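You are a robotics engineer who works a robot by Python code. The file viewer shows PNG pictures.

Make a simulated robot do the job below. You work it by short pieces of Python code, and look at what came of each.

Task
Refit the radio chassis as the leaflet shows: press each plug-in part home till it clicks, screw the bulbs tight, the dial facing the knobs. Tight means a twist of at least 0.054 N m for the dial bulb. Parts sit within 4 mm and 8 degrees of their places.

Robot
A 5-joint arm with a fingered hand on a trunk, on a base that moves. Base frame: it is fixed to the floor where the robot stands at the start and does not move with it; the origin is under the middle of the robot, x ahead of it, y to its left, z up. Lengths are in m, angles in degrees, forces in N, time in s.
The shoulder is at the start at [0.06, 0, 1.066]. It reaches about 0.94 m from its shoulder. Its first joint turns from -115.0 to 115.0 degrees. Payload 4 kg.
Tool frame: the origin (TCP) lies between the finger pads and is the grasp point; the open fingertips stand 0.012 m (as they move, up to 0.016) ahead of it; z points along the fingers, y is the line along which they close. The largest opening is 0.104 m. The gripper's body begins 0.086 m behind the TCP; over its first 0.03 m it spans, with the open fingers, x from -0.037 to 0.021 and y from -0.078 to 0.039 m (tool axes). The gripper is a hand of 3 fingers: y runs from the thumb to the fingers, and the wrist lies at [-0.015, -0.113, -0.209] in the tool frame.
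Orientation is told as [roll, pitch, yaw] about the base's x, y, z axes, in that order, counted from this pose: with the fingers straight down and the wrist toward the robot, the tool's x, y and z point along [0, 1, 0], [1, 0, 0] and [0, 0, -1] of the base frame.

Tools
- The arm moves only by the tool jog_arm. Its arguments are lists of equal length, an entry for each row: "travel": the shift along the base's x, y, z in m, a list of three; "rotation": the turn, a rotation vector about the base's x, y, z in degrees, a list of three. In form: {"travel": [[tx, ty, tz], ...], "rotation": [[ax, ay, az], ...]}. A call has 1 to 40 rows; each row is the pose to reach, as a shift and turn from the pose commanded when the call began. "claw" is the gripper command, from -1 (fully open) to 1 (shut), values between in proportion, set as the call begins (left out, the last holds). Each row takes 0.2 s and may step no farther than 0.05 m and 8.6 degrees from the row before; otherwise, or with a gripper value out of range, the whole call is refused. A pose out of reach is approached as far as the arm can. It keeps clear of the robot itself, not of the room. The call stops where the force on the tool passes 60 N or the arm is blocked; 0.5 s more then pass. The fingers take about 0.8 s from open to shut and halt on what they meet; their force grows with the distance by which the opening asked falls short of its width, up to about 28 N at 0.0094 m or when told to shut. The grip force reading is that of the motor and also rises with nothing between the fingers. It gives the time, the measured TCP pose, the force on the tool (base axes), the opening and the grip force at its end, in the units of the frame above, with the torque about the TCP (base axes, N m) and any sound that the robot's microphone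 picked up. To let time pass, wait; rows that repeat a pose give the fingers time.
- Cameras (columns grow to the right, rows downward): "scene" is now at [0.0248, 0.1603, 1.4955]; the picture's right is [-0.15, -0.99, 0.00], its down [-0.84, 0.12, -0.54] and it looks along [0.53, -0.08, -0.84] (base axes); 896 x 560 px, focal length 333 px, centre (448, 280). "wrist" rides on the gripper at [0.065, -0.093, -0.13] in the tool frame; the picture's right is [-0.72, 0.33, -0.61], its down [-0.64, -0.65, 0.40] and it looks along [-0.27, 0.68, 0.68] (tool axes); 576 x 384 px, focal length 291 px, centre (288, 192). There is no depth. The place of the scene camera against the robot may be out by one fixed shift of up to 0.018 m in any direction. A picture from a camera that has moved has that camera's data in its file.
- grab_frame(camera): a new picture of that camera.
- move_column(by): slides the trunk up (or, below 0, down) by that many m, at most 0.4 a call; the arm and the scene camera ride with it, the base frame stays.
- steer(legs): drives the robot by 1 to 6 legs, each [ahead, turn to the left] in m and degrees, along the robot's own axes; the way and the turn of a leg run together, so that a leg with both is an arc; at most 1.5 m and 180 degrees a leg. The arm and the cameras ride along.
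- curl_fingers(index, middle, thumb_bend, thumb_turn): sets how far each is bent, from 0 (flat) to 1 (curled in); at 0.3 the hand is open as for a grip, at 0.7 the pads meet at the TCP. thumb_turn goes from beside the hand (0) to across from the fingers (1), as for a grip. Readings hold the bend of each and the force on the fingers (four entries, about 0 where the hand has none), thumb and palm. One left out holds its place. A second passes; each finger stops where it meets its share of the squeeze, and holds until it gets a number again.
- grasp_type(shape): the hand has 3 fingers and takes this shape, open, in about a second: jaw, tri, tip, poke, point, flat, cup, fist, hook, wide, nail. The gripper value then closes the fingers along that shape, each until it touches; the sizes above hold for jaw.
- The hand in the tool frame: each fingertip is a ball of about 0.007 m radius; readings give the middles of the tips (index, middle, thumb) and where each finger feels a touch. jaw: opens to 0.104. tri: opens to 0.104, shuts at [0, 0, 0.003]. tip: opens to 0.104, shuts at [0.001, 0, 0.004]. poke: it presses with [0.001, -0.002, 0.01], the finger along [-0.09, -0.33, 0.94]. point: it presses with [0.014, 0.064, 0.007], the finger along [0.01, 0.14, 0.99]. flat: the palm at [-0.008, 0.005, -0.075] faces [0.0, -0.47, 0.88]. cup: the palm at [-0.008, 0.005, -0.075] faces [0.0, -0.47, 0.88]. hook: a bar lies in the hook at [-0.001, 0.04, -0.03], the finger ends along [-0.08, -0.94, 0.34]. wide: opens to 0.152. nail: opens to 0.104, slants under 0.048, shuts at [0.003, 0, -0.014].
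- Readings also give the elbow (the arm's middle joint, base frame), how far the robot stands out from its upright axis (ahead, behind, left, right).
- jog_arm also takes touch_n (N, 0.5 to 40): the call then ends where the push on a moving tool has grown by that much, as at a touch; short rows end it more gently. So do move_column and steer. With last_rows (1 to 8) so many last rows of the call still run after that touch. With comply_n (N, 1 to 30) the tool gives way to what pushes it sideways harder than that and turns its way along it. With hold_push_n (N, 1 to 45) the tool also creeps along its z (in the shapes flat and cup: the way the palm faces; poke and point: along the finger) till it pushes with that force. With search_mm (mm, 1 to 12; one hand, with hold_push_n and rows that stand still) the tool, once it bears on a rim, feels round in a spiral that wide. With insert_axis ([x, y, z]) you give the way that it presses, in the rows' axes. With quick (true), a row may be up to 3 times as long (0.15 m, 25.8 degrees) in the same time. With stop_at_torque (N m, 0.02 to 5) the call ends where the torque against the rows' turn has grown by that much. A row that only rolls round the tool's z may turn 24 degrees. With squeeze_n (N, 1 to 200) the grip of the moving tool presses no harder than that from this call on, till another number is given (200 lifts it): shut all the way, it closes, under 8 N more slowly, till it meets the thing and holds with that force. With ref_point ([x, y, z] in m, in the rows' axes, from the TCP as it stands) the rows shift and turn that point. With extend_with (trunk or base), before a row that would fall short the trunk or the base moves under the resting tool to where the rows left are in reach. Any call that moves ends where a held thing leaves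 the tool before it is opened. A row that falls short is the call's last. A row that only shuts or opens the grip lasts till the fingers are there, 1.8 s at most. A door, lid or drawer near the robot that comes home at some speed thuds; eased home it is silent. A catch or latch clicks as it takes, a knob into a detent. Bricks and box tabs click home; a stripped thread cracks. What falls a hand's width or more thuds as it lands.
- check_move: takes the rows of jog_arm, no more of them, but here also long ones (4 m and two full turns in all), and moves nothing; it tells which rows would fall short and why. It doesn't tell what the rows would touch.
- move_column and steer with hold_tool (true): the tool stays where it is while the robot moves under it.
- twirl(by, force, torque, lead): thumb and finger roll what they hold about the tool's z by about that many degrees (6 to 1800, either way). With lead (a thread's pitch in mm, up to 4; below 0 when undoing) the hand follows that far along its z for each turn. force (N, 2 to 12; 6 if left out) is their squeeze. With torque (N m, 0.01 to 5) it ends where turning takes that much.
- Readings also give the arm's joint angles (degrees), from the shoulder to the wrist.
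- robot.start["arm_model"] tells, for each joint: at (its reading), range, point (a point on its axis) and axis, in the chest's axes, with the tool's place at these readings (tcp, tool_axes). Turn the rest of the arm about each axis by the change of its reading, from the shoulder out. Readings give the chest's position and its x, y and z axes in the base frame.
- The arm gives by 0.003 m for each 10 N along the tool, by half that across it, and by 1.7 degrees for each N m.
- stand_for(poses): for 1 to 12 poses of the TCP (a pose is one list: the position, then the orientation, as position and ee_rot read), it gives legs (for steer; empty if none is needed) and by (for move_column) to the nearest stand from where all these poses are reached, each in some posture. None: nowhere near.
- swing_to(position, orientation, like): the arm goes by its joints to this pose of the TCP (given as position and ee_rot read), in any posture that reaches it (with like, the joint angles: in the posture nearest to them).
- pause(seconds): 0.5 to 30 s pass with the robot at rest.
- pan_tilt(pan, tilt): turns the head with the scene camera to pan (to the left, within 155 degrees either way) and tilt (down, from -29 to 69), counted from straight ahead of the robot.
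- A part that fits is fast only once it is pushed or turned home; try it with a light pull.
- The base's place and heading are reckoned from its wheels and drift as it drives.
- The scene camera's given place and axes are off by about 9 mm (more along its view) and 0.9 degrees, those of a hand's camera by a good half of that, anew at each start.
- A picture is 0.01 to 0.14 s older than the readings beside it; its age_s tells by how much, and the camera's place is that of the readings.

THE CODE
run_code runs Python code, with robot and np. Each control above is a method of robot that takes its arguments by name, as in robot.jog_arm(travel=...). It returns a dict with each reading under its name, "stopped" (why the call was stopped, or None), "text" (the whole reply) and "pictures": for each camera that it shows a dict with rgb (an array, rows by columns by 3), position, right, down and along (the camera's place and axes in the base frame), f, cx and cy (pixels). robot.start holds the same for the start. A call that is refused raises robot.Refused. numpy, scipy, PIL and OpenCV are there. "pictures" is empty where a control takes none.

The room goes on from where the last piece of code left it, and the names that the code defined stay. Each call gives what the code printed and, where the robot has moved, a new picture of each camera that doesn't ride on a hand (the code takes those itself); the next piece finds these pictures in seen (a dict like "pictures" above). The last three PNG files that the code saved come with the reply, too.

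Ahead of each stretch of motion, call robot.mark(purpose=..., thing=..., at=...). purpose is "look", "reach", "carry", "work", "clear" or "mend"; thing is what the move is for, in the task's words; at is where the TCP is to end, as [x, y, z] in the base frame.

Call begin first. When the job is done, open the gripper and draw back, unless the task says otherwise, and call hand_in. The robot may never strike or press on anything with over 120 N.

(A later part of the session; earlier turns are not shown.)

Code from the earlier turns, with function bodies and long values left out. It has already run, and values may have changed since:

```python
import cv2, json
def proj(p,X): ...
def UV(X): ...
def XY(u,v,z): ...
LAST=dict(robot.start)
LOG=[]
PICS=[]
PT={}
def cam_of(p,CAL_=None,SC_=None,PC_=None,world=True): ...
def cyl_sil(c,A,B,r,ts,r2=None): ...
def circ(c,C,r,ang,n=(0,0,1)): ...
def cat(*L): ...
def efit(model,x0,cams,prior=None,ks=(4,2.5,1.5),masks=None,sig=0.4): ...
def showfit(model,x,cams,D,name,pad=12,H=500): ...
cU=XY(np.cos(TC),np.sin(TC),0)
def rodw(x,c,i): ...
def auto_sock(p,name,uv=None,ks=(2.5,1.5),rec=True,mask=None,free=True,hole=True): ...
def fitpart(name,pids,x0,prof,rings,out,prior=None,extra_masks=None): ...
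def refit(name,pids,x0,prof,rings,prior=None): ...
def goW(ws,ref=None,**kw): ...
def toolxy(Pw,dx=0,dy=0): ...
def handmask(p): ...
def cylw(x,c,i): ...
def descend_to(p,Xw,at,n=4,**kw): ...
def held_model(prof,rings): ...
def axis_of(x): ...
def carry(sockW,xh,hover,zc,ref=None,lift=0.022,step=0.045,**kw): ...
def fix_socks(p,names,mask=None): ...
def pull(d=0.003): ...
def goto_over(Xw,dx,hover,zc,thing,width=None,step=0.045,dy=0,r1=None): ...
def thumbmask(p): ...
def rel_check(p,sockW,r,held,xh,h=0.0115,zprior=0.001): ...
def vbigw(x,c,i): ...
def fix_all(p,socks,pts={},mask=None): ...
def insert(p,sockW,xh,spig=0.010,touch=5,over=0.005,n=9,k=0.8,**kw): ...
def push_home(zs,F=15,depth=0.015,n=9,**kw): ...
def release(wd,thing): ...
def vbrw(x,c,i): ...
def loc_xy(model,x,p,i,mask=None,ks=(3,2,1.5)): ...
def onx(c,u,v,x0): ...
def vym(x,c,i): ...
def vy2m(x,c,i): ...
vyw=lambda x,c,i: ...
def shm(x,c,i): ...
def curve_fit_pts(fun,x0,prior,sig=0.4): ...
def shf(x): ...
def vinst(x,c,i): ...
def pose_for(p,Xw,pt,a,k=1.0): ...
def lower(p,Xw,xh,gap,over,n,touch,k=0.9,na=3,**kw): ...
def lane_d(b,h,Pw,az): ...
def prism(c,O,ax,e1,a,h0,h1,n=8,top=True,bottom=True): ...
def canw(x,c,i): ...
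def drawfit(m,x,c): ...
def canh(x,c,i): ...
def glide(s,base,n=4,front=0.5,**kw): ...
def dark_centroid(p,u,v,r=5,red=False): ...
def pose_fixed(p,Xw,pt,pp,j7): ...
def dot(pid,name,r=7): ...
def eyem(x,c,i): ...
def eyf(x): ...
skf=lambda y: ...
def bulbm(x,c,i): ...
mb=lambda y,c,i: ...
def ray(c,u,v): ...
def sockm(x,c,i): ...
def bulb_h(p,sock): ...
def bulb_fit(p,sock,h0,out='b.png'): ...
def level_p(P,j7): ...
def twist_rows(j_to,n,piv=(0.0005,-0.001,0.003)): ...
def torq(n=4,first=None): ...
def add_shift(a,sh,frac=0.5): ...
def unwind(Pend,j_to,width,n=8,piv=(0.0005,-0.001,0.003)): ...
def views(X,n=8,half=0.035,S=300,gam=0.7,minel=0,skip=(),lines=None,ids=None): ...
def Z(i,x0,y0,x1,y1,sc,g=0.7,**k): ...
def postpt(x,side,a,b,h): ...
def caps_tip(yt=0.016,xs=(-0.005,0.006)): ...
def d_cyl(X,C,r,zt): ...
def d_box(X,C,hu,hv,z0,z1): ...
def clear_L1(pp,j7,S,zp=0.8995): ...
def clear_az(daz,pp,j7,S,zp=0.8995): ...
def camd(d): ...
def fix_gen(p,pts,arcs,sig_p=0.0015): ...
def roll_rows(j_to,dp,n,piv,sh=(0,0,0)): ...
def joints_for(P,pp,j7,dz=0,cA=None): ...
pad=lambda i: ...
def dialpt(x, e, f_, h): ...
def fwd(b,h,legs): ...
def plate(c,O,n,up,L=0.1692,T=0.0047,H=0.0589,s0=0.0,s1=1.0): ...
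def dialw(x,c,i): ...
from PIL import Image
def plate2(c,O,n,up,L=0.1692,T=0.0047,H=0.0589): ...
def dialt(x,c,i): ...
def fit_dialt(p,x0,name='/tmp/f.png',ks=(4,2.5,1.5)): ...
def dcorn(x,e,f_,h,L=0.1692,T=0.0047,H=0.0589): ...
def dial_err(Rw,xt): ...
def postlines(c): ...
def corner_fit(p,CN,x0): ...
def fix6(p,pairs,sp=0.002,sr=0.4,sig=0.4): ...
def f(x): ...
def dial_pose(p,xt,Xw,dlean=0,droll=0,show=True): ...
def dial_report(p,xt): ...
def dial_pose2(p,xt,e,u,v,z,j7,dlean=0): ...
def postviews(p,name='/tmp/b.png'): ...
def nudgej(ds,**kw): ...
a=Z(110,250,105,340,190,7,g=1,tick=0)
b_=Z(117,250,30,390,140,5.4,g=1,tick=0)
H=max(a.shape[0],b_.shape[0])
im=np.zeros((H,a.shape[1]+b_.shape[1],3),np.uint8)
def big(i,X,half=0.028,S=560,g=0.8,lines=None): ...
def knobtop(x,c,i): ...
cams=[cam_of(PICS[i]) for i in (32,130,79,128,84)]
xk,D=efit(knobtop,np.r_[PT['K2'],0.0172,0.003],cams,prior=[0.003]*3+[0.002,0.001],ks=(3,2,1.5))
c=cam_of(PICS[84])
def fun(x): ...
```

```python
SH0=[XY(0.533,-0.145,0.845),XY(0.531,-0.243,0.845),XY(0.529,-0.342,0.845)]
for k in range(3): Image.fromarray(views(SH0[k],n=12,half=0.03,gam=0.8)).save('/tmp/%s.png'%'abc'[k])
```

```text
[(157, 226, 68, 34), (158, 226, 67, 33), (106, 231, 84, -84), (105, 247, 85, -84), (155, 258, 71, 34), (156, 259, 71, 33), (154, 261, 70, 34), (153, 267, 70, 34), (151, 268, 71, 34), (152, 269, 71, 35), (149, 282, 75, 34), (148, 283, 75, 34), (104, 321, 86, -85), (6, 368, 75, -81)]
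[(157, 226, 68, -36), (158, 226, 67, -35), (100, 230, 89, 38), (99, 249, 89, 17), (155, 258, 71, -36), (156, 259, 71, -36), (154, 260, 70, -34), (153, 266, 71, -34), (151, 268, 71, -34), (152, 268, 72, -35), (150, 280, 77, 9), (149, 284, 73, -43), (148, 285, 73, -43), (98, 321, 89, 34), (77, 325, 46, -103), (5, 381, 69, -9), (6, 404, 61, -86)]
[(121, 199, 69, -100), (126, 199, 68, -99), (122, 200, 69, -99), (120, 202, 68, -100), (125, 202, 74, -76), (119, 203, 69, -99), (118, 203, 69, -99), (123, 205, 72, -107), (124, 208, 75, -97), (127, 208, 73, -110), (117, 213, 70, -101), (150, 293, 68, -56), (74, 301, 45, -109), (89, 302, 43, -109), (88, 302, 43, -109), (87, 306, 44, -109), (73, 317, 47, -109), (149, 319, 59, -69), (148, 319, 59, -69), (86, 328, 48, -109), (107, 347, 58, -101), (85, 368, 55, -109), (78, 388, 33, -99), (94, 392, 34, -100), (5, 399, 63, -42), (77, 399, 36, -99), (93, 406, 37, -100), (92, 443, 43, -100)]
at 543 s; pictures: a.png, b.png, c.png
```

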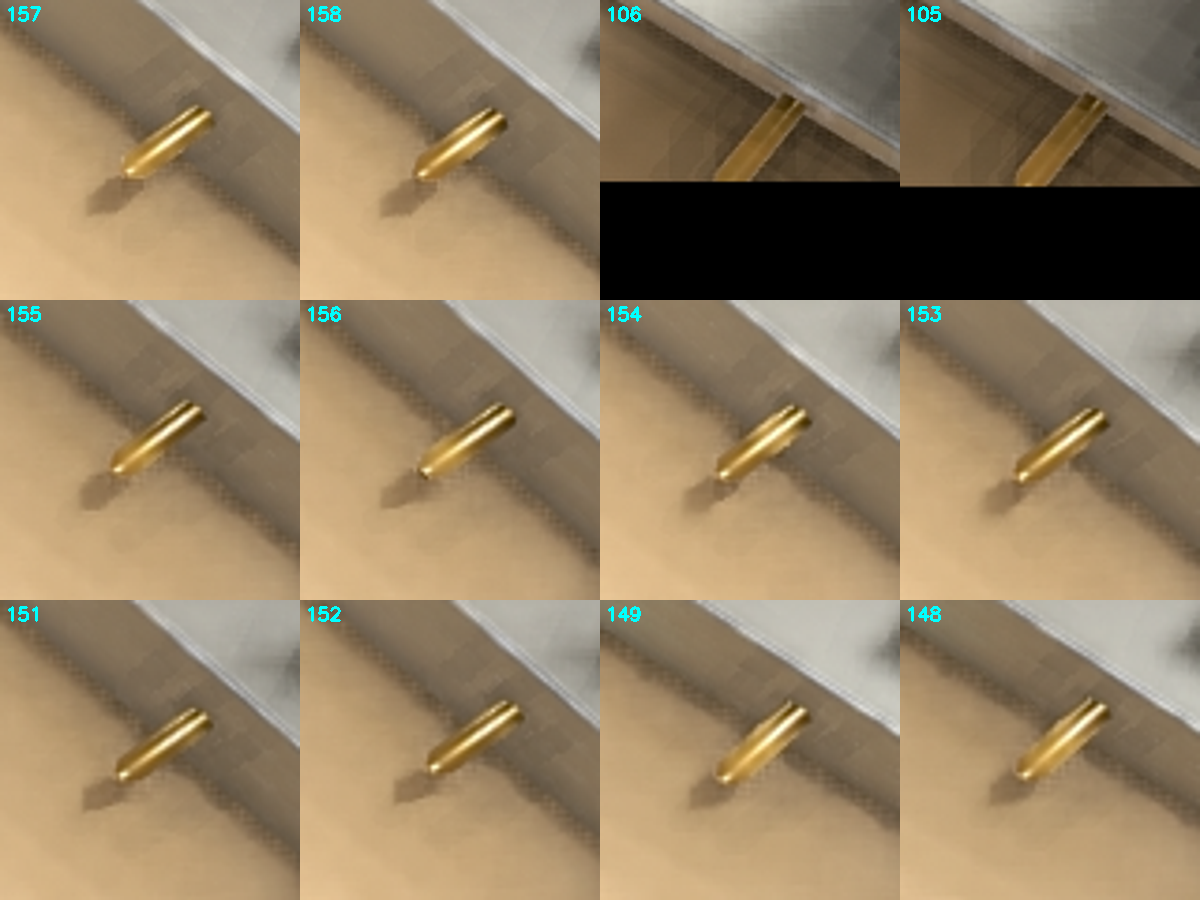

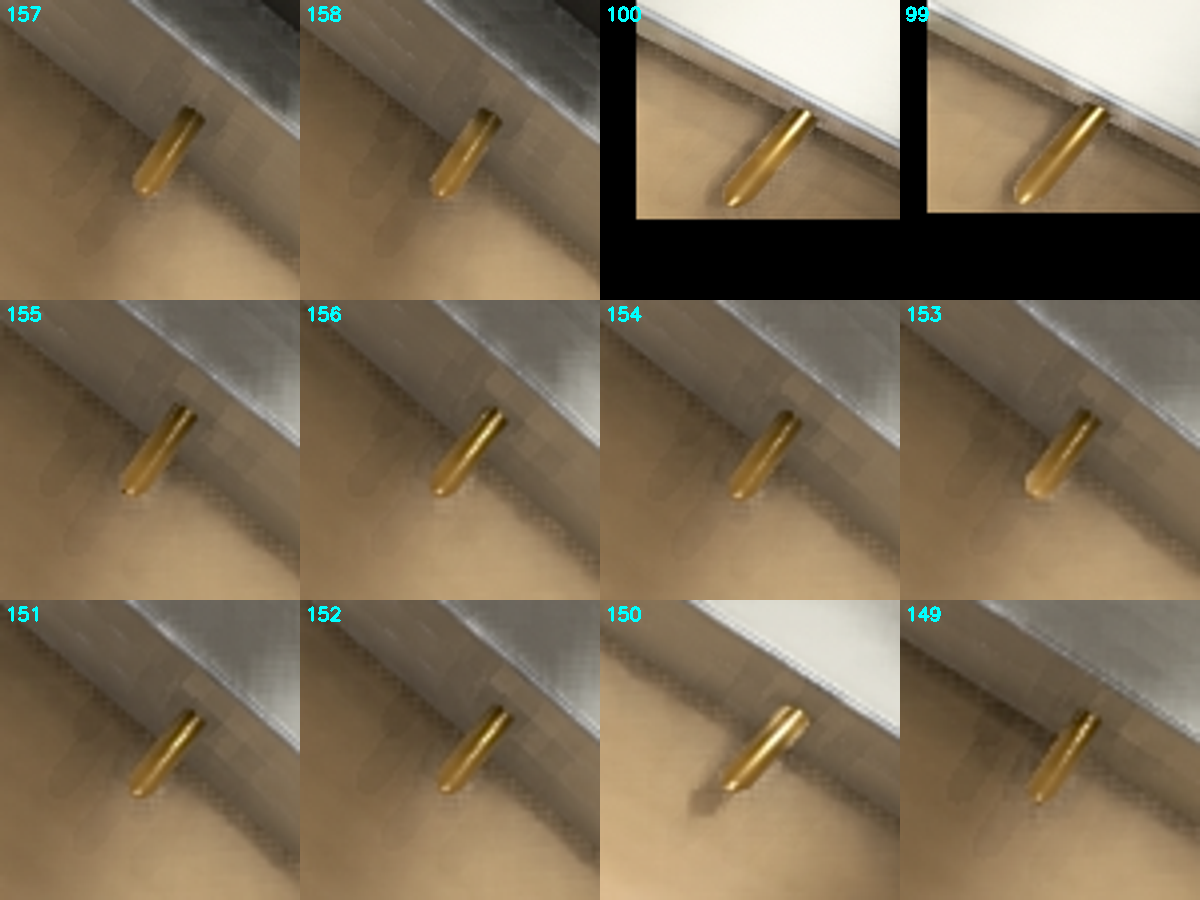

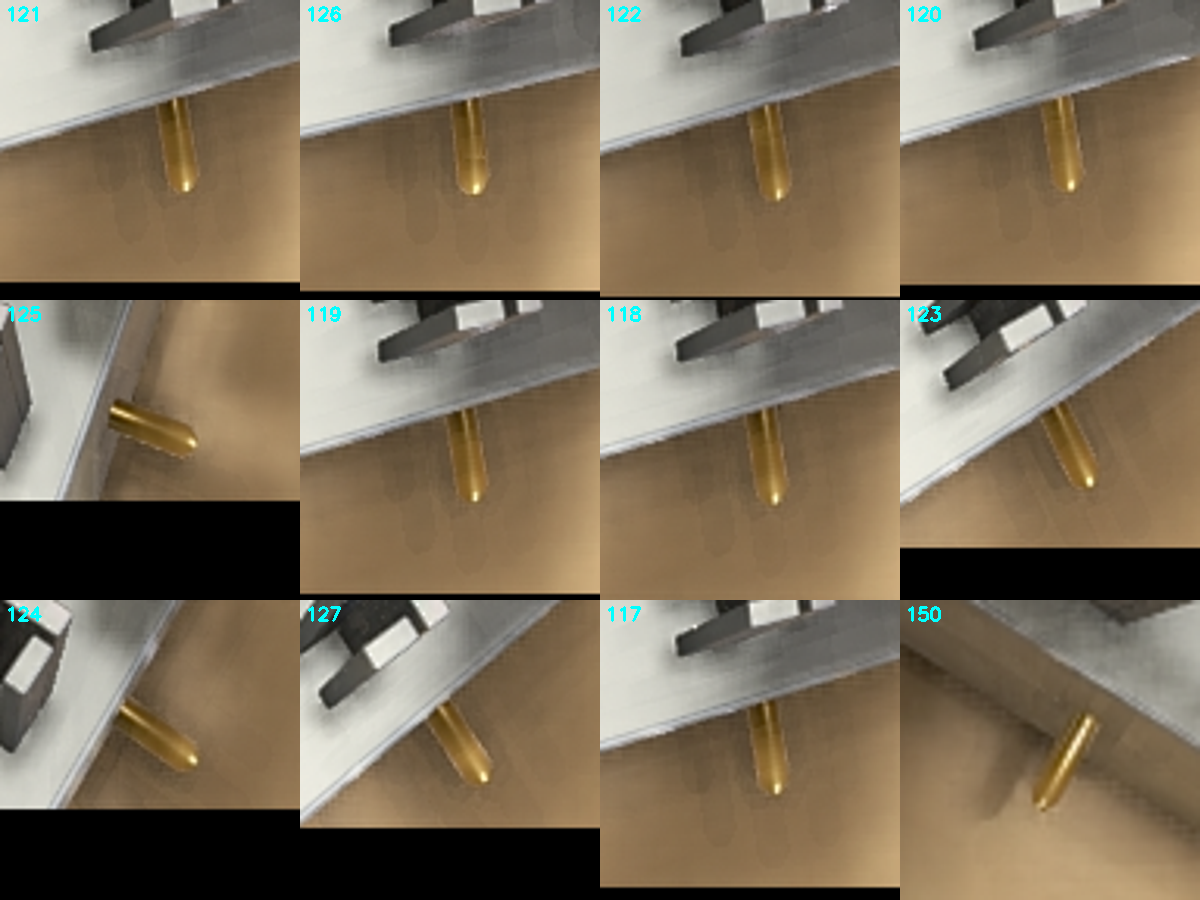

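```python
def shaft_model(B,L,r,c,ax=None):
    ax=-cU if ax is None else ax
    return cat(cyl_sil(c,B+ax*0.003,B+ax*(L-0.004),r,np.linspace(0,1,9)))
print(UV(PT['cFL']),UV(PT['cFR']),UV(cU))
def facept(v,z):
    A=PT['cFL']; B=PT['cFR']; t=(v-UV(A)[1])/(UV(B)[1]-UV(A)[1]); X=A+(B-A)*t; X[2]=z; return X
ids=[[157,158,106,105,149,155,104],[157,158,100,99,150,149,77,98],[121,126,125,123,127,117,150,149,74,89,78,94,77]]
for k in range(3):
    V=UV(SH0[k])[1]
    Image.fromarray(views(facept(V,0.845)-cU*0.01,n=12,half=0.02,gam=0.8,ids=ids[k],lines=lambda c:[(proj(c,np.array([facept(V,0.845),facept(V,0.845)-cU*0.02])),(255,0,255)),(proj(c,np.array([facept(V-0.02,0.8702),facept(V+0.02,0.8702)])),(0,255,0))])).save('/tmp/%s.png'%'abc'[k])
print([ (l.get('shape'),l.get('width'),l.get('fingertips')) for l in LOG if l.get('shape') in('tip','nail')][:12])
print({k:v for k,v in LAST.items() if k not in('text',)})
```

```text
9), (148, 319, 59, -69), (86, 328, 48, -109), (107, 346, 58, -101), (85, 368, 55, -109), (78, 388, 33, -99), (94, 392, 34, -100), (5, 399, 63, -42), (77, 399, 36, -99), (93, 406, 37, -100), (92, 443, 43, -100)]
[('nail', 0.0931, [[0.0, 0.0538, 0.0034], [-0.0089, -0.0039, -0.0453], [-0.0001, -0.0581, 0.002]]), ('nail', 0.0212, [[0.0024, 0.0183, -0.0135], [-0.009, -0.0035, -0.0483], [0.002, -0.0177, -0.0151]]), ('nail', 0.0214, [[0.0024, 0.0183, -0.0135], [-0.0092, -0.0037, -0.0467], [0.002, -0.0194, -0.0152]]), ('nail', 0.0223, [[0.0024, 0.0183, -0.0135], [-0.0092, -0.0037, -0.0467], [0.002, -0.0194, -0.0152]]), ('nail', 0.0112, [[0.0026, 0.0098, -0.0136], [-0.0092, -0.0037, -0.0467], [0.0025, -0.015, -0.0151]]), ('nail', 0.0027, [[0.004, 0.0069, -0.0133], [-0.0089, -0.0028, -0.0552], [0.0031, -0.0128, -0.0154]]), ('nail', 0.0026, [[0.004, 0.0069, -0.0133], [-0.0082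, -0.003, -0.0599], [0.0027, -0.0126, -0.0156]]), ('nail', 0.0026, [[0.004, 0.0069, -0.0133], [-0.0082, -0.003, -0.0599], [0.0027, -0.0126, -0.0156]]), ('nail', 0.0229, [[0.0012, 0.0181, -0.0126], [-0.0081, -0.0041, -0.0479], [0.0016, -0.0192, -0.0153]]), ('nail', 0.0223, [[0.0012, 0.0181, -0.0126], [-0.0091, -0.0038, -0.0468], [0.0016, -0.0192, -0.0153]]), ('nail', 0.0223, [[0.0012, 0.0181, -0.0126], [-0.0091, -0.0038, -0.0468], [0.0016, -0.0192, -0.0153]]), ('nail', 0.0223, [[0.0012, 0.0181, -0.0126], [-0.0091, -0.0038, -0.0468], [0.0016, -0.0192, -0.0153]])]
{'stopped': "stopped in row 6: the force on the tool changed by as much as was asked; the commanded pose now lies on the row's line, as far along as the tool got", 'time_s': 542.5, 'position': [0.6096485317661157, -0.02173607770080072, 0.9229139426022047], 'ee_rot': [2.9132110821097976, -1.5870392605636594, 23.78771335391467], 'force': [-0.5, 0.5, 2.7], 'wrist_torque': [-0.01, -0.02, -0.04], 'width': 0.0, 'grip_force': 14.3, 'shape': 'jaw', 'bend': [0.7, 0.7, 0.7, 1.0], 'finger forces': [9.4, 5.8, 0.0, 0.1, 15.3, 0.0], 'fingertips': [[0.0051, 0.0065, 0.0044], [-0.0124, 0.0056, 0.0041], [-0.001, -0.0078, 0.0028]], 'joint angles': [80.6, 7.3, 0.0, 135.4, 0.0, -1.3, 4.6], 'elbow': [0.2922, -0.2023, 1.3873], 'trunk travel left (down, up)': [-0.57, 0.42], 'robot x, y, heading': [0.2404, -0.2955, 108.3], 'stands out': [0.286, 0.286, 0.326, 0.484], 'chest position': [0.2428, -0.2993, 1.0562], 'chest axes': [[-0.3123, 0.95, 0.0], [-0.95, -0.3123, -0.0002], [-0.0001, -0.0001, 1.0]], 'head pan, tilt': [-8.5, 57.7], 'pictures': {'scene': {'position': array([0.0248, 0.1603, 1.4955]), 'right': array([-0.1475, -0.9891,  0.0001]), 'down': array([-0.8356,  0.1246, -0.535 ]), 'along': array([ 0.5292, -0.079 , -0.8448]), 'f': 332.6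, 'cx': 448.0, 'cy': 280.0, 'age_s': 0.041, 'rgb': array([[[188, 168, 138],
        [187, 168, 138],
        [188, 170, 140],
        ...,
        [118, 113, 103],
        [117, 112, 101],
        [122, 115, 106]],

       [[188, 169, 139],
        [187, 169, 139],
        [187, 169, 139],
        ...,
        [111, 107,  97],
        [112, 108,  98],
        [113, 108,  98]],

       [[186, 168, 138],
        [186, 168, 139],
        [187, 169, 139],
        ...,
        [112, 107,  98],
        [114, 110, 100],
        [116, 111, 102]],

       ...,

       [[111,  79,  54],
        [111,  79,  54],
        [109,  78,  52],
        ...,
        [ 60,  65,  63],
        [ 60,  65,  64],
        [ 61,  66,  65]],

       [[108,  77,  51],
        [107,  76,  50],
        [111,  78,  52],
        ...,
        [ 59,  65,  64],
        [ 58,  65,  65],
        [ 61,  67,  67]],

       [[108,  77,  50],
        [111,  79,  52],
        [114,  81,  55],
        ...,
        [ 67,  73,  74],
        [ 67,  74,  75],
        [ 68,  76,  75]]], shape=(560, 896, 3), dtype=uint8)}, 'wrist': {'position': array([0.1758, 0.2124, 0.7628]), 'right': array([-0.8505, -0.5208,  0.0737]), 'down': array([-0.4682,  0.8134,  0.3453]), 'along': array([-0.2397,  0.2592, -0.9356]), 'f': 291.0, 'cx': 288.0, 'cy': 192.0, 'age_s': 0.049, 'rgb': array([[[ 75,  71,  49],
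        [ 73,  71,  48],
        [ 75,  73,  50],
        ...,
        [ 17,  14,  11],
        [ 17,  13,  11],
        [ 18,  14,  11]],

       [[ 74,  71,  49],
        [ 75,  73,  51],
        [ 75,  73,  50],
        ...,
        [ 16,  14,  11],
        [ 16,  14,  11],
        [ 17,  14,  12]],

       [[ 74,  73,  50],
        [ 75,  74,  51],
        [ 74,  73,  51],
        ...,
        [ 16,  14,  11],
        [ 17,  15,  11],
        [ 17,  15,  12]],

       ...,

       [[156, 117,  79],
        [151, 113,  74],
        [155, 117,  78],
        ...,
        [ 23,  26,  23],
        [ 23,  28,  25],
        [ 20,  25,  21]],

       [[154, 115,  77],
        [156, 117,  79],
        [155, 117,  78],
        ...,
        [ 25,  27,  25],
        [ 23,  27,  25],
        [ 21,  26,  24]],

       [[163, 124,  86],
        [160, 121,  83],
        [156, 118,  79],
        ...,
        [ 24,  26,  24],
        [ 21,  26,  24],
        [ 20,  25,  23]]], shape=(384, 576, 3), dtype=uint8)}}, 'arm_model': {'at': [98.94, 142.68, 0.0, 141.58, 0.0, -83.95, 3.78], 'range': [[-112.0, 112.0], [-18.0, 155.0], [0.0, 0.0], [2.0, 147.0], [0.0, 0.0], [-115.0, 115.0], [-172.0, 172.0]], 'point': [[0.06, -0.0001, -0.0999], [0.06, -0.0001, 0.0001], [0.0504, -0.061, -0.0809], [0.0327, -0.174, -0.2925], [0.0512, -0.0562, -0.3007], [0.0875, 0.1747, -0.2413], [0.0913, 0.1987, -0.307]], 'axis': [[0.0, 0.0001, -1.0], [0.9878, -0.1554, 0.0], [0.0, 0.0, 0.0], [0.9878, -0.1554, 0.0], [0.0, 0.0, 0.0], [0.9878, -0.1554, 0.0], [0.0539, 0.3429, -0.9378]], 'slides': [False, False, False, False, False, False, False], 'tcp': [0.1224, 0.2844, -0.4502], 'tool_axes': [[0.9761, -0.2162, -0.0229], [-0.1358, -0.5237, -0.841], [0.1698, 0.824, -0.5405]]}, "joints allow a turn about the tool's z of": [0.0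, 0.0], 'touch': [[0.0057, 0.0029, 0.0041], [-0.0113, 0.0017, 0.0048], [-0.0011, -0.003, 0.003]], 'mean force': [0.02, 0.05, 0.25], 'stopped in row 10': "the force on the tool changed by as much as was asked; the commanded pose now lies on the row's line, as far along as the tool got", 'stopped in row 3': 'it sank and bears again, or is held from two sides; the commanded pose is now the measured one', 'heard': 'snap', 'stopped in row 4': "the force on the tool changed by as much as was asked; the commanded pose now lies on the row's line, as far along as the tool got", 'stopped in row 5': "the force on the tool changed by as much as was asked; the commanded pose now lies on the row's line, as far along as the tool got", 'stopped in row 8': "the force on the tool changed by as much as was asked; the commanded pose now lies on the row's line, as far along as the tool got", 'stopped in row 13': "the force on the tool changed by as much as was asked; the commanded pose now lies on the row's line, as far along as the tool got", 'cut short': 'leg 1', 'stopped in row 11': "the force on the tool changed by as much as was asked; the commanded pose now lies on the row's line, as far along as the tool got", 'stopped in row 7': "the force on the tool changed by as much as was asked; the commanded pose now lies on the row's line, as far along as the tool got", 'out of reach, approached as far as the arm can': 'row 1', 'the tool went since the first touch': [0.0015, -0.0023, -0.0096], 'stopped in row 9': "the force on the tool changed by as much as was asked; the commanded pose now lies on the row's line, as far along as the tool got", 'stopped in row 16': "the force on the tool changed by as much as was asked; the commanded pose now lies on the row's line, as far along as the tool got",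 'fingers rolled': 397.0, 'strokes': 11, 'stopped in row 6': "the force on the tool changed by as much as was asked; the commanded pose now lies on the row's line, as far along as the tool got", 'stopped in row 14': "the force on the tool changed by as much as was asked; the commanded pose now lies on the row's line, as far along as the tool got"}
at 543 s; pictures: a.png, b.png, c.png
```

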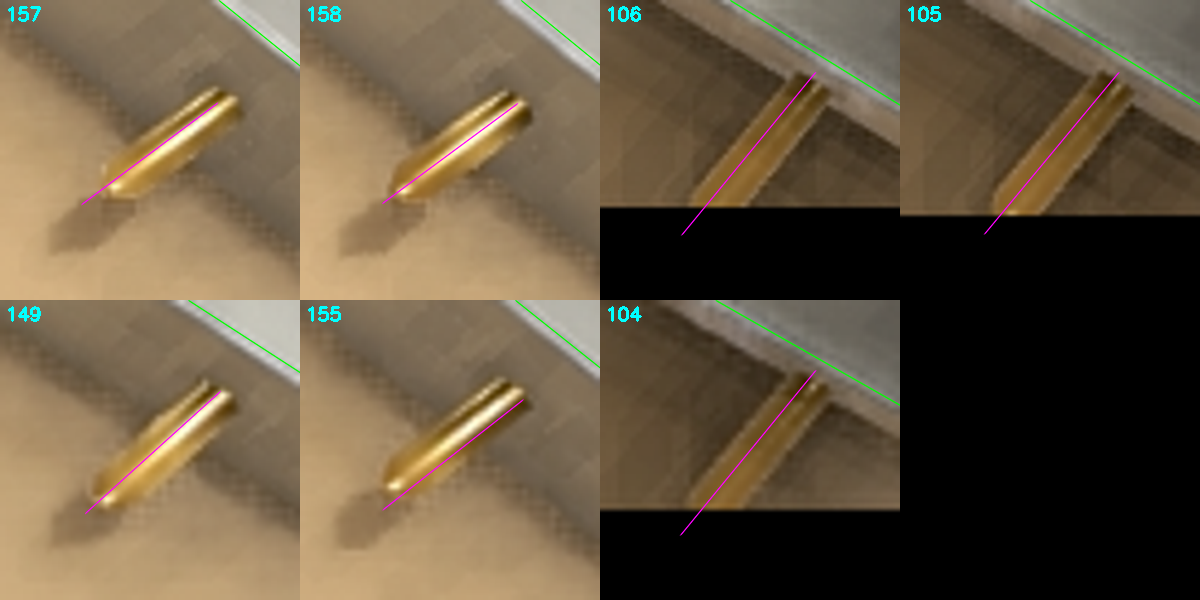

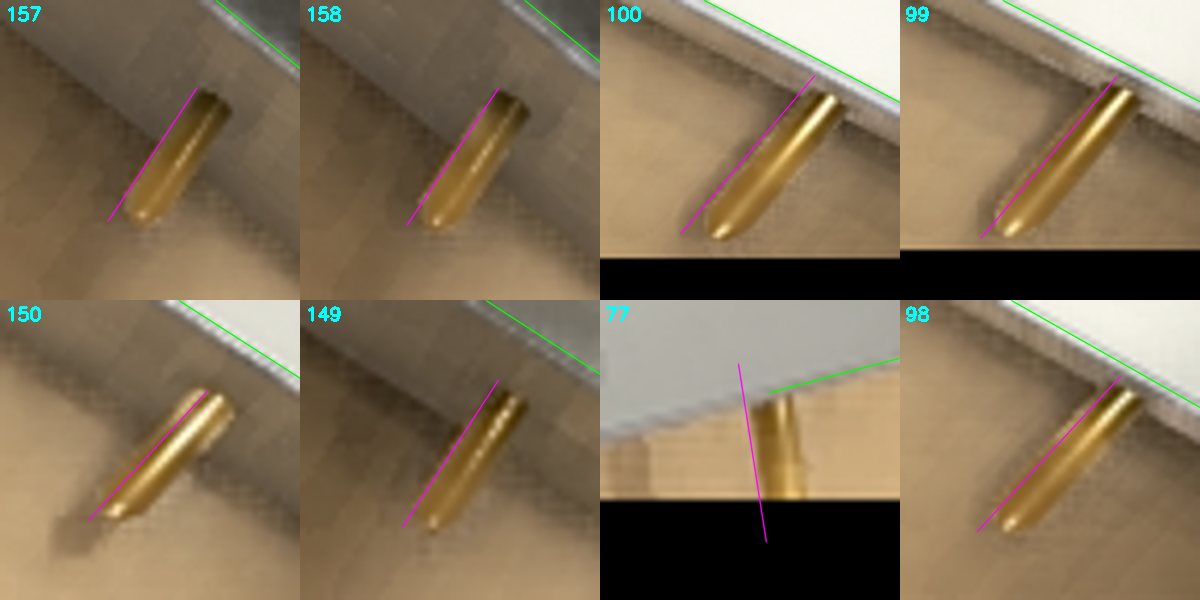

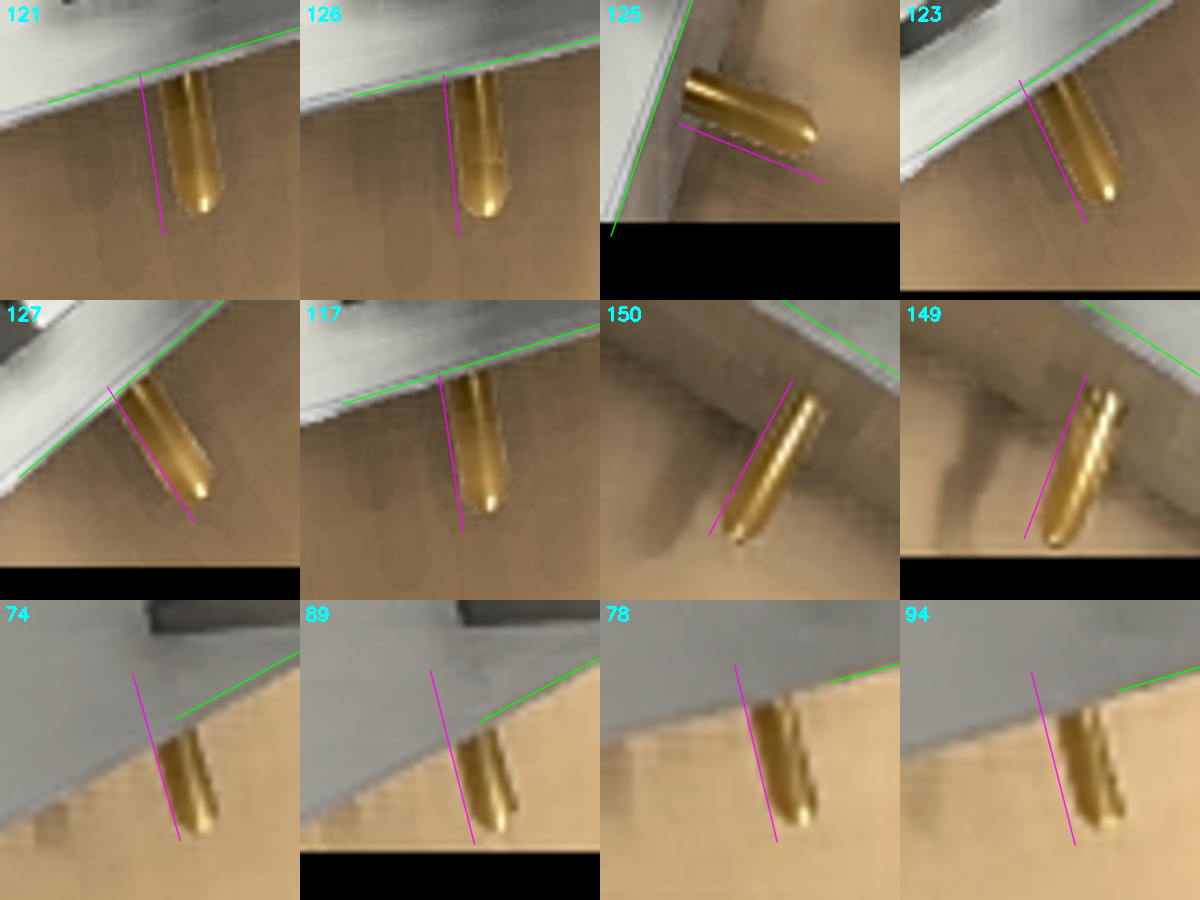

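```python
use=[(0,i) for i in(158,105,149,106,153,154,151)]+[(1,i) for i in(158,100,99,149,98,153,154,151)]+[(2,i) for i in(121,126,125,123,127,117,149,74,89,78,94,120,124)]
def shm(x,c,i):
    k=use[i][0]; B=facept(x[k],x[3])+cU*x[7]; ax=-cU
    return cat(cyl_sil(c,B+ax*0.006,B+ax*(x[4]-0.0035),x[5],np.linspace(0,1,6)),cyl_sil(c,B+ax*(x[4]-0.003),B+ax*x[4],x[5],np.array([0.3,0.7]),x[6]))
cams=[cam_of(PICS[i]) for k,i in use]
xs,D=efit(shm,[-0.1452,-0.2458,-0.3465,0.845,0.0185,0.0027,0.001,0],cams,prior=[0.003]*4+[0.002,0.0005,0.0005,0.00001],ks=(2.5,2,1.5))
ims=[cv2.resize(showfit(lambda x,c,j,i=i:shm(x,c,i),xs,[cams[i]],[D[i]],None,pad=6,H=200),(200,200)) for i in range(len(use))]
while len(ims)%7: ims.append(np.zeros((200,200,3),np.uint8))
Image.fromarray(np.vstack([np.hstack(ims[i:i+7]) for i in range(0,len(ims),7)])).save('/tmp/a.png')
for l in LOG:
    if 'robot x, y, heading' in l and l.get('robot x, y, heading')!=globals().get('_prev'):
        _prev=l['robot x, y, heading']; print(l['time_s'],_prev,l['stands out'],UV(np.array([_prev[0],_prev[1],0])).round(3)[:2],round(_prev[2]-20.6,1),l['chest position'][2],l.get('stopped'))
```

```text
efit n 393 rms px 0.48 x [-0.1457 -0.245  -0.3447  0.8471  0.0189  0.0028 -0.0003 -0.    ] sd mm [0.04 0.04 0.05 0.1  0.13 0.02 0.25 0.01]
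7.5 [0.0015, 0.0011, 0.2] [0.286, 0.286, 0.326, 0.815] [0.002 0.001] -20.4 1.0629 None
10.7 [-0.0026, 0.0014, 64.9] [0.286, 0.286, 0.326, 0.814] [-0.002  0.002] 44.3 1.0629 None
12.7 [-0.0026, 0.0014, 64.8] [0.286, 0.286, 0.326, 0.582] [-0.002  0.002] 44.2 1.0629 None
14.7 [0.0515, 0.115, 76.6] [0.286, 0.286, 0.326, 0.583] [0.089 0.09 ] 56.0 1.0642 None
16.2 [0.0579, 0.1401, 92.6] [0.286, 0.286, 0.326, 0.583] [0.103 0.111] 72.0 1.0644 None
17.7 [0.0389, 0.1973, 110.7] [0.286, 0.286, 0.326, 0.583] [0.106 0.171] 90.1 1.0638 None
19.6 [0.0389, 0.1973, 110.6] [0.286, 0.286, 0.326, 0.658] [0.106 0.171] 90.0 1.0638 None
28.0 [0.1817, -0.1603, 110.5] [0.286, 0.286, 0.326, 0.687] [ 0.114 -0.214] 89.9 1.0634 None
29.2 [0.1817, -0.1602, 110.5] [0.286, 0.286, 0.326, 0.691] [ 0.114 -0.214] 89.9 1.0634 None
29.9 [0.1817, -0.1603, 110.5] [0.286, 0.286, 0.326, 0.689] [ 0.114 -0.214] 89.9 1.0634 None
32.4 [0.1817, -0.1603, 110.4] [0.286, 0.286, 0.326, 0.686] [ 0.114 -0.214] 89.8 1.063 None
32.9 [0.1817, -0.1603, 110.5] [0.286, 0.286, 0.326, 0.686] [ 0.114 -0.214] 89.9 1.0634 None
69.0 [0.1817, -0.1602, 110.5] [0.286, 0.286, 0.326, 0.696] [ 0.114 -0.214] 89.9 1.063 stopped in row 10: the force on the tool changed by as much as was asked; the commanded pose now lies on the row's line, as far along as the tool got
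70.3 [0.1817, -0.1603, 110.5] [0.286, 0.286, 0.326, 0.707] [ 0.114 -0.214] 89.9 1.0631 None
73.4 [0.1162, 0.0102, 110.6] [0.286, 0.286, 0.326, 0.676] [ 0.112 -0.031] 90.0 1.064 None
75.1 [0.1163, 0.01, 110.6] [0.286, 0.286, 0.326, 0.662] [ 0.112 -0.032] 90.0 1.064 None
81.6 [0.2286, -0.29, 110.6] [0.286, 0.286, 0.326, 0.667] [ 0.112 -0.352] 90.0 1.0633 None
83.3 [0.2286, -0.2899, 110.6] [0.286, 0.286, 0.326, 0.69] [ 0.112 -0.352] 90.0 1.0639 None
90.3 [0.2285, -0.2898, 110.6] [0.286, 0.286, 0.326, 0.689] [ 0.112 -0.352] 90.0 1.0639 None
91.4 [0.2286, -0.2899, 110.6] [0.286, 0.286, 0.326, 0.689] [ 0.112 -0.352] 90.0 1.0639 None
100.0 [0.2285, -0.2898, 110.6] [0.286, 0.286, 0.326, 0.686] [ 0.112 -0.352] 90.0 1.0637 stopped in row 13: the force on the tool changed by as much as was asked; the commanded pose now lies on the row's line, as far along as the tool got
101.7 [0.2286, -0.2899, 110.6] [0.286, 0.286, 0.326, 0.705] [ 0.112 -0.352] 90.0 1.0639 None
105.5 [0.0781, 0.1163, 110.2] [0.286, 0.286, 0.326, 0.714] [0.114 0.081] 89.6 1.0646 None
110.2 [0.0733, 0.1311, 82.6] [0.388, 0.286, 0.326, 0.61] [0.115 0.097] 62.0 1.0643 None
113.0 [0.0991, 0.18, 40.4] [0.388, 0.286, 0.326, 0.61] [0.156 0.134] 19.8 1.0645 None
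117.5 [0.0992, 0.18, 40.4] [0.8, 0.286, 0.326, 0.331] [0.156 0.134] 19.8 1.0645 None
119.3 [0.0991, 0.18, 40.4] [0.791, 0.286, 0.326, 0.328] [0.156 0.134] 19.8 1.0645 None
126.7 [0.0992, 0.18, 40.4] [0.415, 0.286, 0.326, 0.587] [0.156 0.134] 19.8 1.0644 stopped in row 11: the force on the tool changed by as much as was asked; the commanded pose now lies on the row's line, as far along as the tool got
129.6 [0.0991, 0.18, 40.4] [0.416, 0.286, 0.326, 0.592] [0.156 0.134] 19.8 1.0641 None
135.0 [0.0992, 0.18, 40.4] [0.605, 0.286, 0.326, 0.359] [0.156 0.134] 19.8 1.0641 None
136.1 [0.0991, 0.18, 40.4] [0.605, 0.286, 0.326, 0.36] [0.156 0.134] 19.8 1.0641 None
154.5 [0.0992, 0.18, 40.4] [0.875, 0.286, 0.326, 0.326] [0.156 0.134] 19.8 1.0641 None
156.0 [0.0991, 0.18, 40.4] [0.866, 0.286, 0.326, 0.326] [0.156 0.134] 19.8 1.064 None
168.1 [0.0992, 0.18, 40.4] [0.395, 0.286, 0.326, 0.655] [0.156 0.134] 19.8 1.0639 None
172.2 [0.0991, 0.18, 40.4] [0.838, 0.286, 0.326, 0.326] [0.156 0.134] 19.8 1.0639 None
201.1 [0.0992, 0.18, 40.4] [0.349, 0.286, 0.326, 0.569] [0.156 0.134] 19.8 1.0629 None
202.7 [0.0991, 0.18, 40.4] [0.348, 0.286, 0.326, 0.578] [0.156 0.134] 19.8 1.0642 None
239.9 [0.0992, 0.18, 40.4] [0.359, 0.286, 0.326, 0.566] [0.156 0.134] 19.8 1.0642 None
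241.6 [0.0991, 0.18, 40.4] [0.36, 0.286, 0.326, 0.577] [0.156 0.134] 19.8 1.0642 None
264.1 [0.1049, 0.0928, 109.2] [0.286, 0.286, 0.326, 0.566] [0.131 0.05 ] 88.6 1.0639 None
266.1 [0.1048, 0.0929, 109.1] [0.286, 0.286, 0.326, 0.806] [0.131 0.05 ] 88.5 1.0632 None
274.3 [0.2435, -0.3053, 109.2] [0.286, 0.286, 0.326, 0.56] [ 0.121 -0.371] 88.6 1.0646 None
275.8 [0.2434, -0.3051, 109.1] [0.286, 0.286, 0.326, 0.559] [ 0.12  -0.371] 88.5 1.0646 None
278.5 [0.2434, -0.3052, 109.1] [0.286, 0.286, 0.326, 0.559] [ 0.12  -0.371] 88.5 1.0645 stopped in row 11: the force on the tool changed by as much as was asked; the commanded pose now lies on the row's line, as far along as the tool got
283.5 [0.1334, 0.01, 109.0] [0.286, 0.286, 0.326, 0.562] [ 0.128 -0.038] 88.4 1.0632 None
285.6 [0.1335, 0.0098, 109.1] [0.286, 0.286, 0.326, 0.805] [ 0.128 -0.038] 88.5 1.0632 None
292.7 [0.196, -0.1881, 108.8] [0.286, 0.286, 0.326, 0.559] [ 0.117 -0.245] 88.2 1.0631 None
294.2 [0.196, -0.1879, 108.8] [0.286, 0.286, 0.326, 0.559] [ 0.117 -0.245] 88.2 1.0631 None
296.8 [0.196, -0.188, 108.8] [0.286, 0.286, 0.326, 0.558] [ 0.117 -0.245] 88.2 1.0628 stopped in row 11: the force on the tool changed by as much as was asked; the commanded pose now lies on the row's line, as far along as the tool got
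302.5 [0.1486, 0.0202, 74.7] [0.286, 0.286, 0.326, 0.565] [ 0.146 -0.033] 54.1 1.0636 None
305.5 [0.1486, 0.0202, 74.8] [0.557, 0.286, 0.326, 0.681] [ 0.146 -0.033] 54.2 1.0636 None
318.9 [0.1485, 0.0202, 74.8] [0.286, 0.286, 0.326, 0.631] [ 0.146 -0.033] 54.2 1.0634 stopped in row 9: the force on the tool changed by as much as was asked; the commanded pose now lies on the row's line, as far along as the tool got
320.0 [0.1486, 0.0202, 74.8] [0.286, 0.286, 0.326, 0.638] [ 0.146 -0.033] 54.2 1.0636 None
393.3 [0.1485, 0.0202, 74.8] [0.286, 0.286, 0.326, 0.569] [ 0.146 -0.033] 54.2 1.0636 None
395.9 [0.1486, 0.0202, 74.8] [0.286, 0.286, 0.326, 0.553] [ 0.146 -0.033] 54.2 1.0636 None
397.4 [0.1485, 0.0202, 74.8] [0.286, 0.286, 0.326, 0.553] [ 0.146 -0.033] 54.2 1.0636 None
398.9 [0.1486, 0.0202, 74.8] [0.286, 0.286, 0.326, 0.546] [ 0.146 -0.033] 54.2 1.0635 None
410.2 [0.1485, 0.0202, 74.8] [0.286, 0.286, 0.326, 0.567] [ 0.146 -0.033] 54.2 1.0636 None
412.0 [0.1486, 0.0202, 74.8] [0.286, 0.286, 0.326, 0.576] [ 0.146 -0.033] 54.2 1.0636 None
418.8 [0.1485, 0.0202, 74.8] [0.401, 0.286, 0.326, 0.385] [ 0.146 -0.033] 54.2 1.0636 None
424.6 [0.1486, 0.0202, 74.8] [0.286, 0.286, 0.326, 0.427] [ 0.146 -0.033] 54.2 1.0635 stopped in row 8: the force on the tool changed by as much as was asked; the commanded pose now lies on the row's line, as far along as the tool got
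476.5 [0.1485, 0.0202, 74.8] [0.286, 0.286, 0.326, 0.426] [ 0.146 -0.033] 54.2 1.0636 None
477.0 [0.1486, 0.0203, 74.8] [0.286, 0.286, 0.326, 0.426] [ 0.146 -0.033] 54.2 1.0636 None
477.5 [0.1486, 0.0202, 74.8] [0.286, 0.286, 0.326, 0.426] [ 0.146 -0.033] 54.2 1.0636 None
478.0 [0.1485, 0.0201, 74.7] [0.286, 0.286, 0.326, 0.425] [ 0.146 -0.033] 54.1 1.0635 None
478.5 [0.1485, 0.0202, 74.8] [0.286, 0.286, 0.326, 0.426] [ 0.146 -0.033] 54.2 1.0636 None
482.0 [0.1486, 0.0202, 74.8] [0.286, 0.286, 0.326, 0.43] [ 0.146 -0.033] 54.2 1.0636 None
491.5 [0.1253, 0.0621, 104.0] [0.286, 0.286, 0.326, 0.433] [0.139 0.014] 83.4 1.0571 None
493.9 [0.1253, 0.062, 104.1] [0.286, 0.286, 0.326, 0.482] [0.139 0.014] 83.5 1.0572 None
516.6 [0.0605, 0.2185, 109.2] [0.286, 0.286, 0.326, 0.536] [0.134 0.183] 88.6 1.056 None
517.5 [0.0605, 0.2183, 109.2] [0.286, 0.286, 0.326, 0.566] [0.133 0.183] 88.6 1.056 None
527.2 [0.2266, -0.2357, 108.2] [0.286, 0.286, 0.326, 0.484] [ 0.129 -0.3  ] 87.6 1.0562 None
528.4 [0.2404, -0.2956, 108.3] [0.286, 0.286, 0.326, 0.484] [ 0.121 -0.361] 87.7 1.0572 None
530.1 [0.2404, -0.2955, 108.3] [0.286, 0.286, 0.326, 0.484] [ 0.121 -0.361] 87.7 1.0563 None
at 543 s; pictures: a.png
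```

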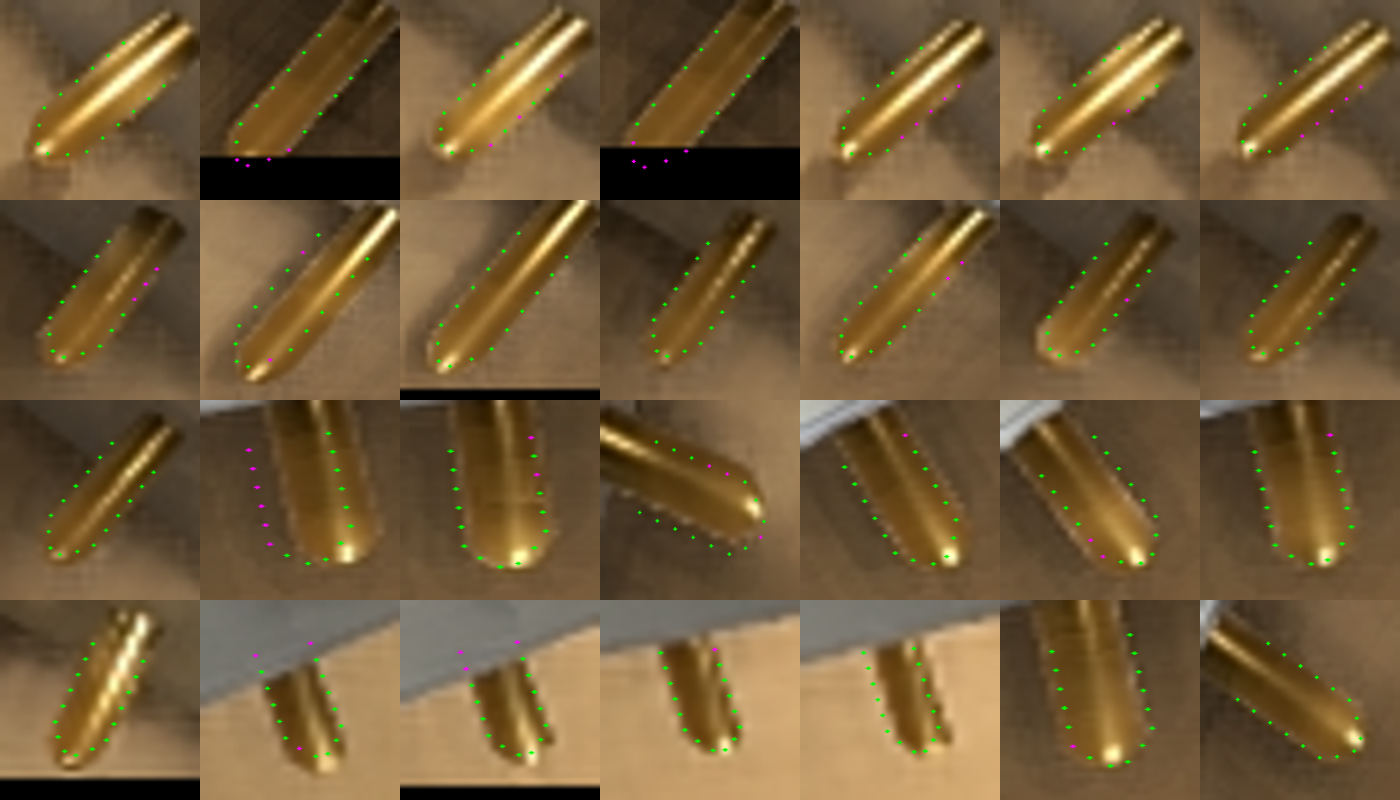

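```python
SHB=[facept(v,0.846) for v in(-0.1457,-0.2454,-0.3452)]; SHL=0.0187
print([UV(b).round(4) for b in SHB])
def topview(i,z,u0=0.47,u1=0.97,v0=-0.10,v1=0.42,res=0.0008):
    c=cam_of(PICS[i]); us=np.arange(u1,u0,-res); vs=np.arange(v1,v0,-res); Vg,Ug=np.meshgrid(vs,us)
    e1=XY(1,0,0); e2=XY(0,1,0); X=Ug[...,None]*e1+Vg[...,None]*e2+[0,0,z]; uv=proj(c,X).astype(np.float32)
    im=cv2.remap(c['rgb'],uv[...,0]-0.5,uv[...,1]-0.5,cv2.INTER_CUBIC); im[((X-c['position'])@c['along'])<0]=0
    for u in np.arange(0.5,u1,0.05): cv2.line(im,(0,int((u1-u)/res)),(12,int((u1-u)/res)),(0,255,255),1); cv2.putText(im,'%.2f'%u,(14,int((u1-u)/res)+4),0,0.4,(0,255,255),1)
    for v in np.arange(-0.05,v1,0.05): cv2.line(im,(int((v1-v)/res),0),(int((v1-v)/res),12),(0,255,255),1); cv2.putText(im,'%.2f'%v,(int((v1-v)/res)-14,24),0,0.4,(0,255,255),1)
    return im
Image.fromarray(np.hstack([topview(8,0.839),topview(101,0.839)])).save('/tmp/a.png')
Image.fromarray(np.hstack([topview(144,0.839),topview(95,0.839)])).save('/tmp/b.png')
```

```text
[array([ 0.5441, -0.1457,  0.846 ]), array([ 0.5414, -0.2454,  0.846 ]), array([ 0.5387, -0.3452,  0.846 ])]
at 543 s; pictures: a.png, b.png
```

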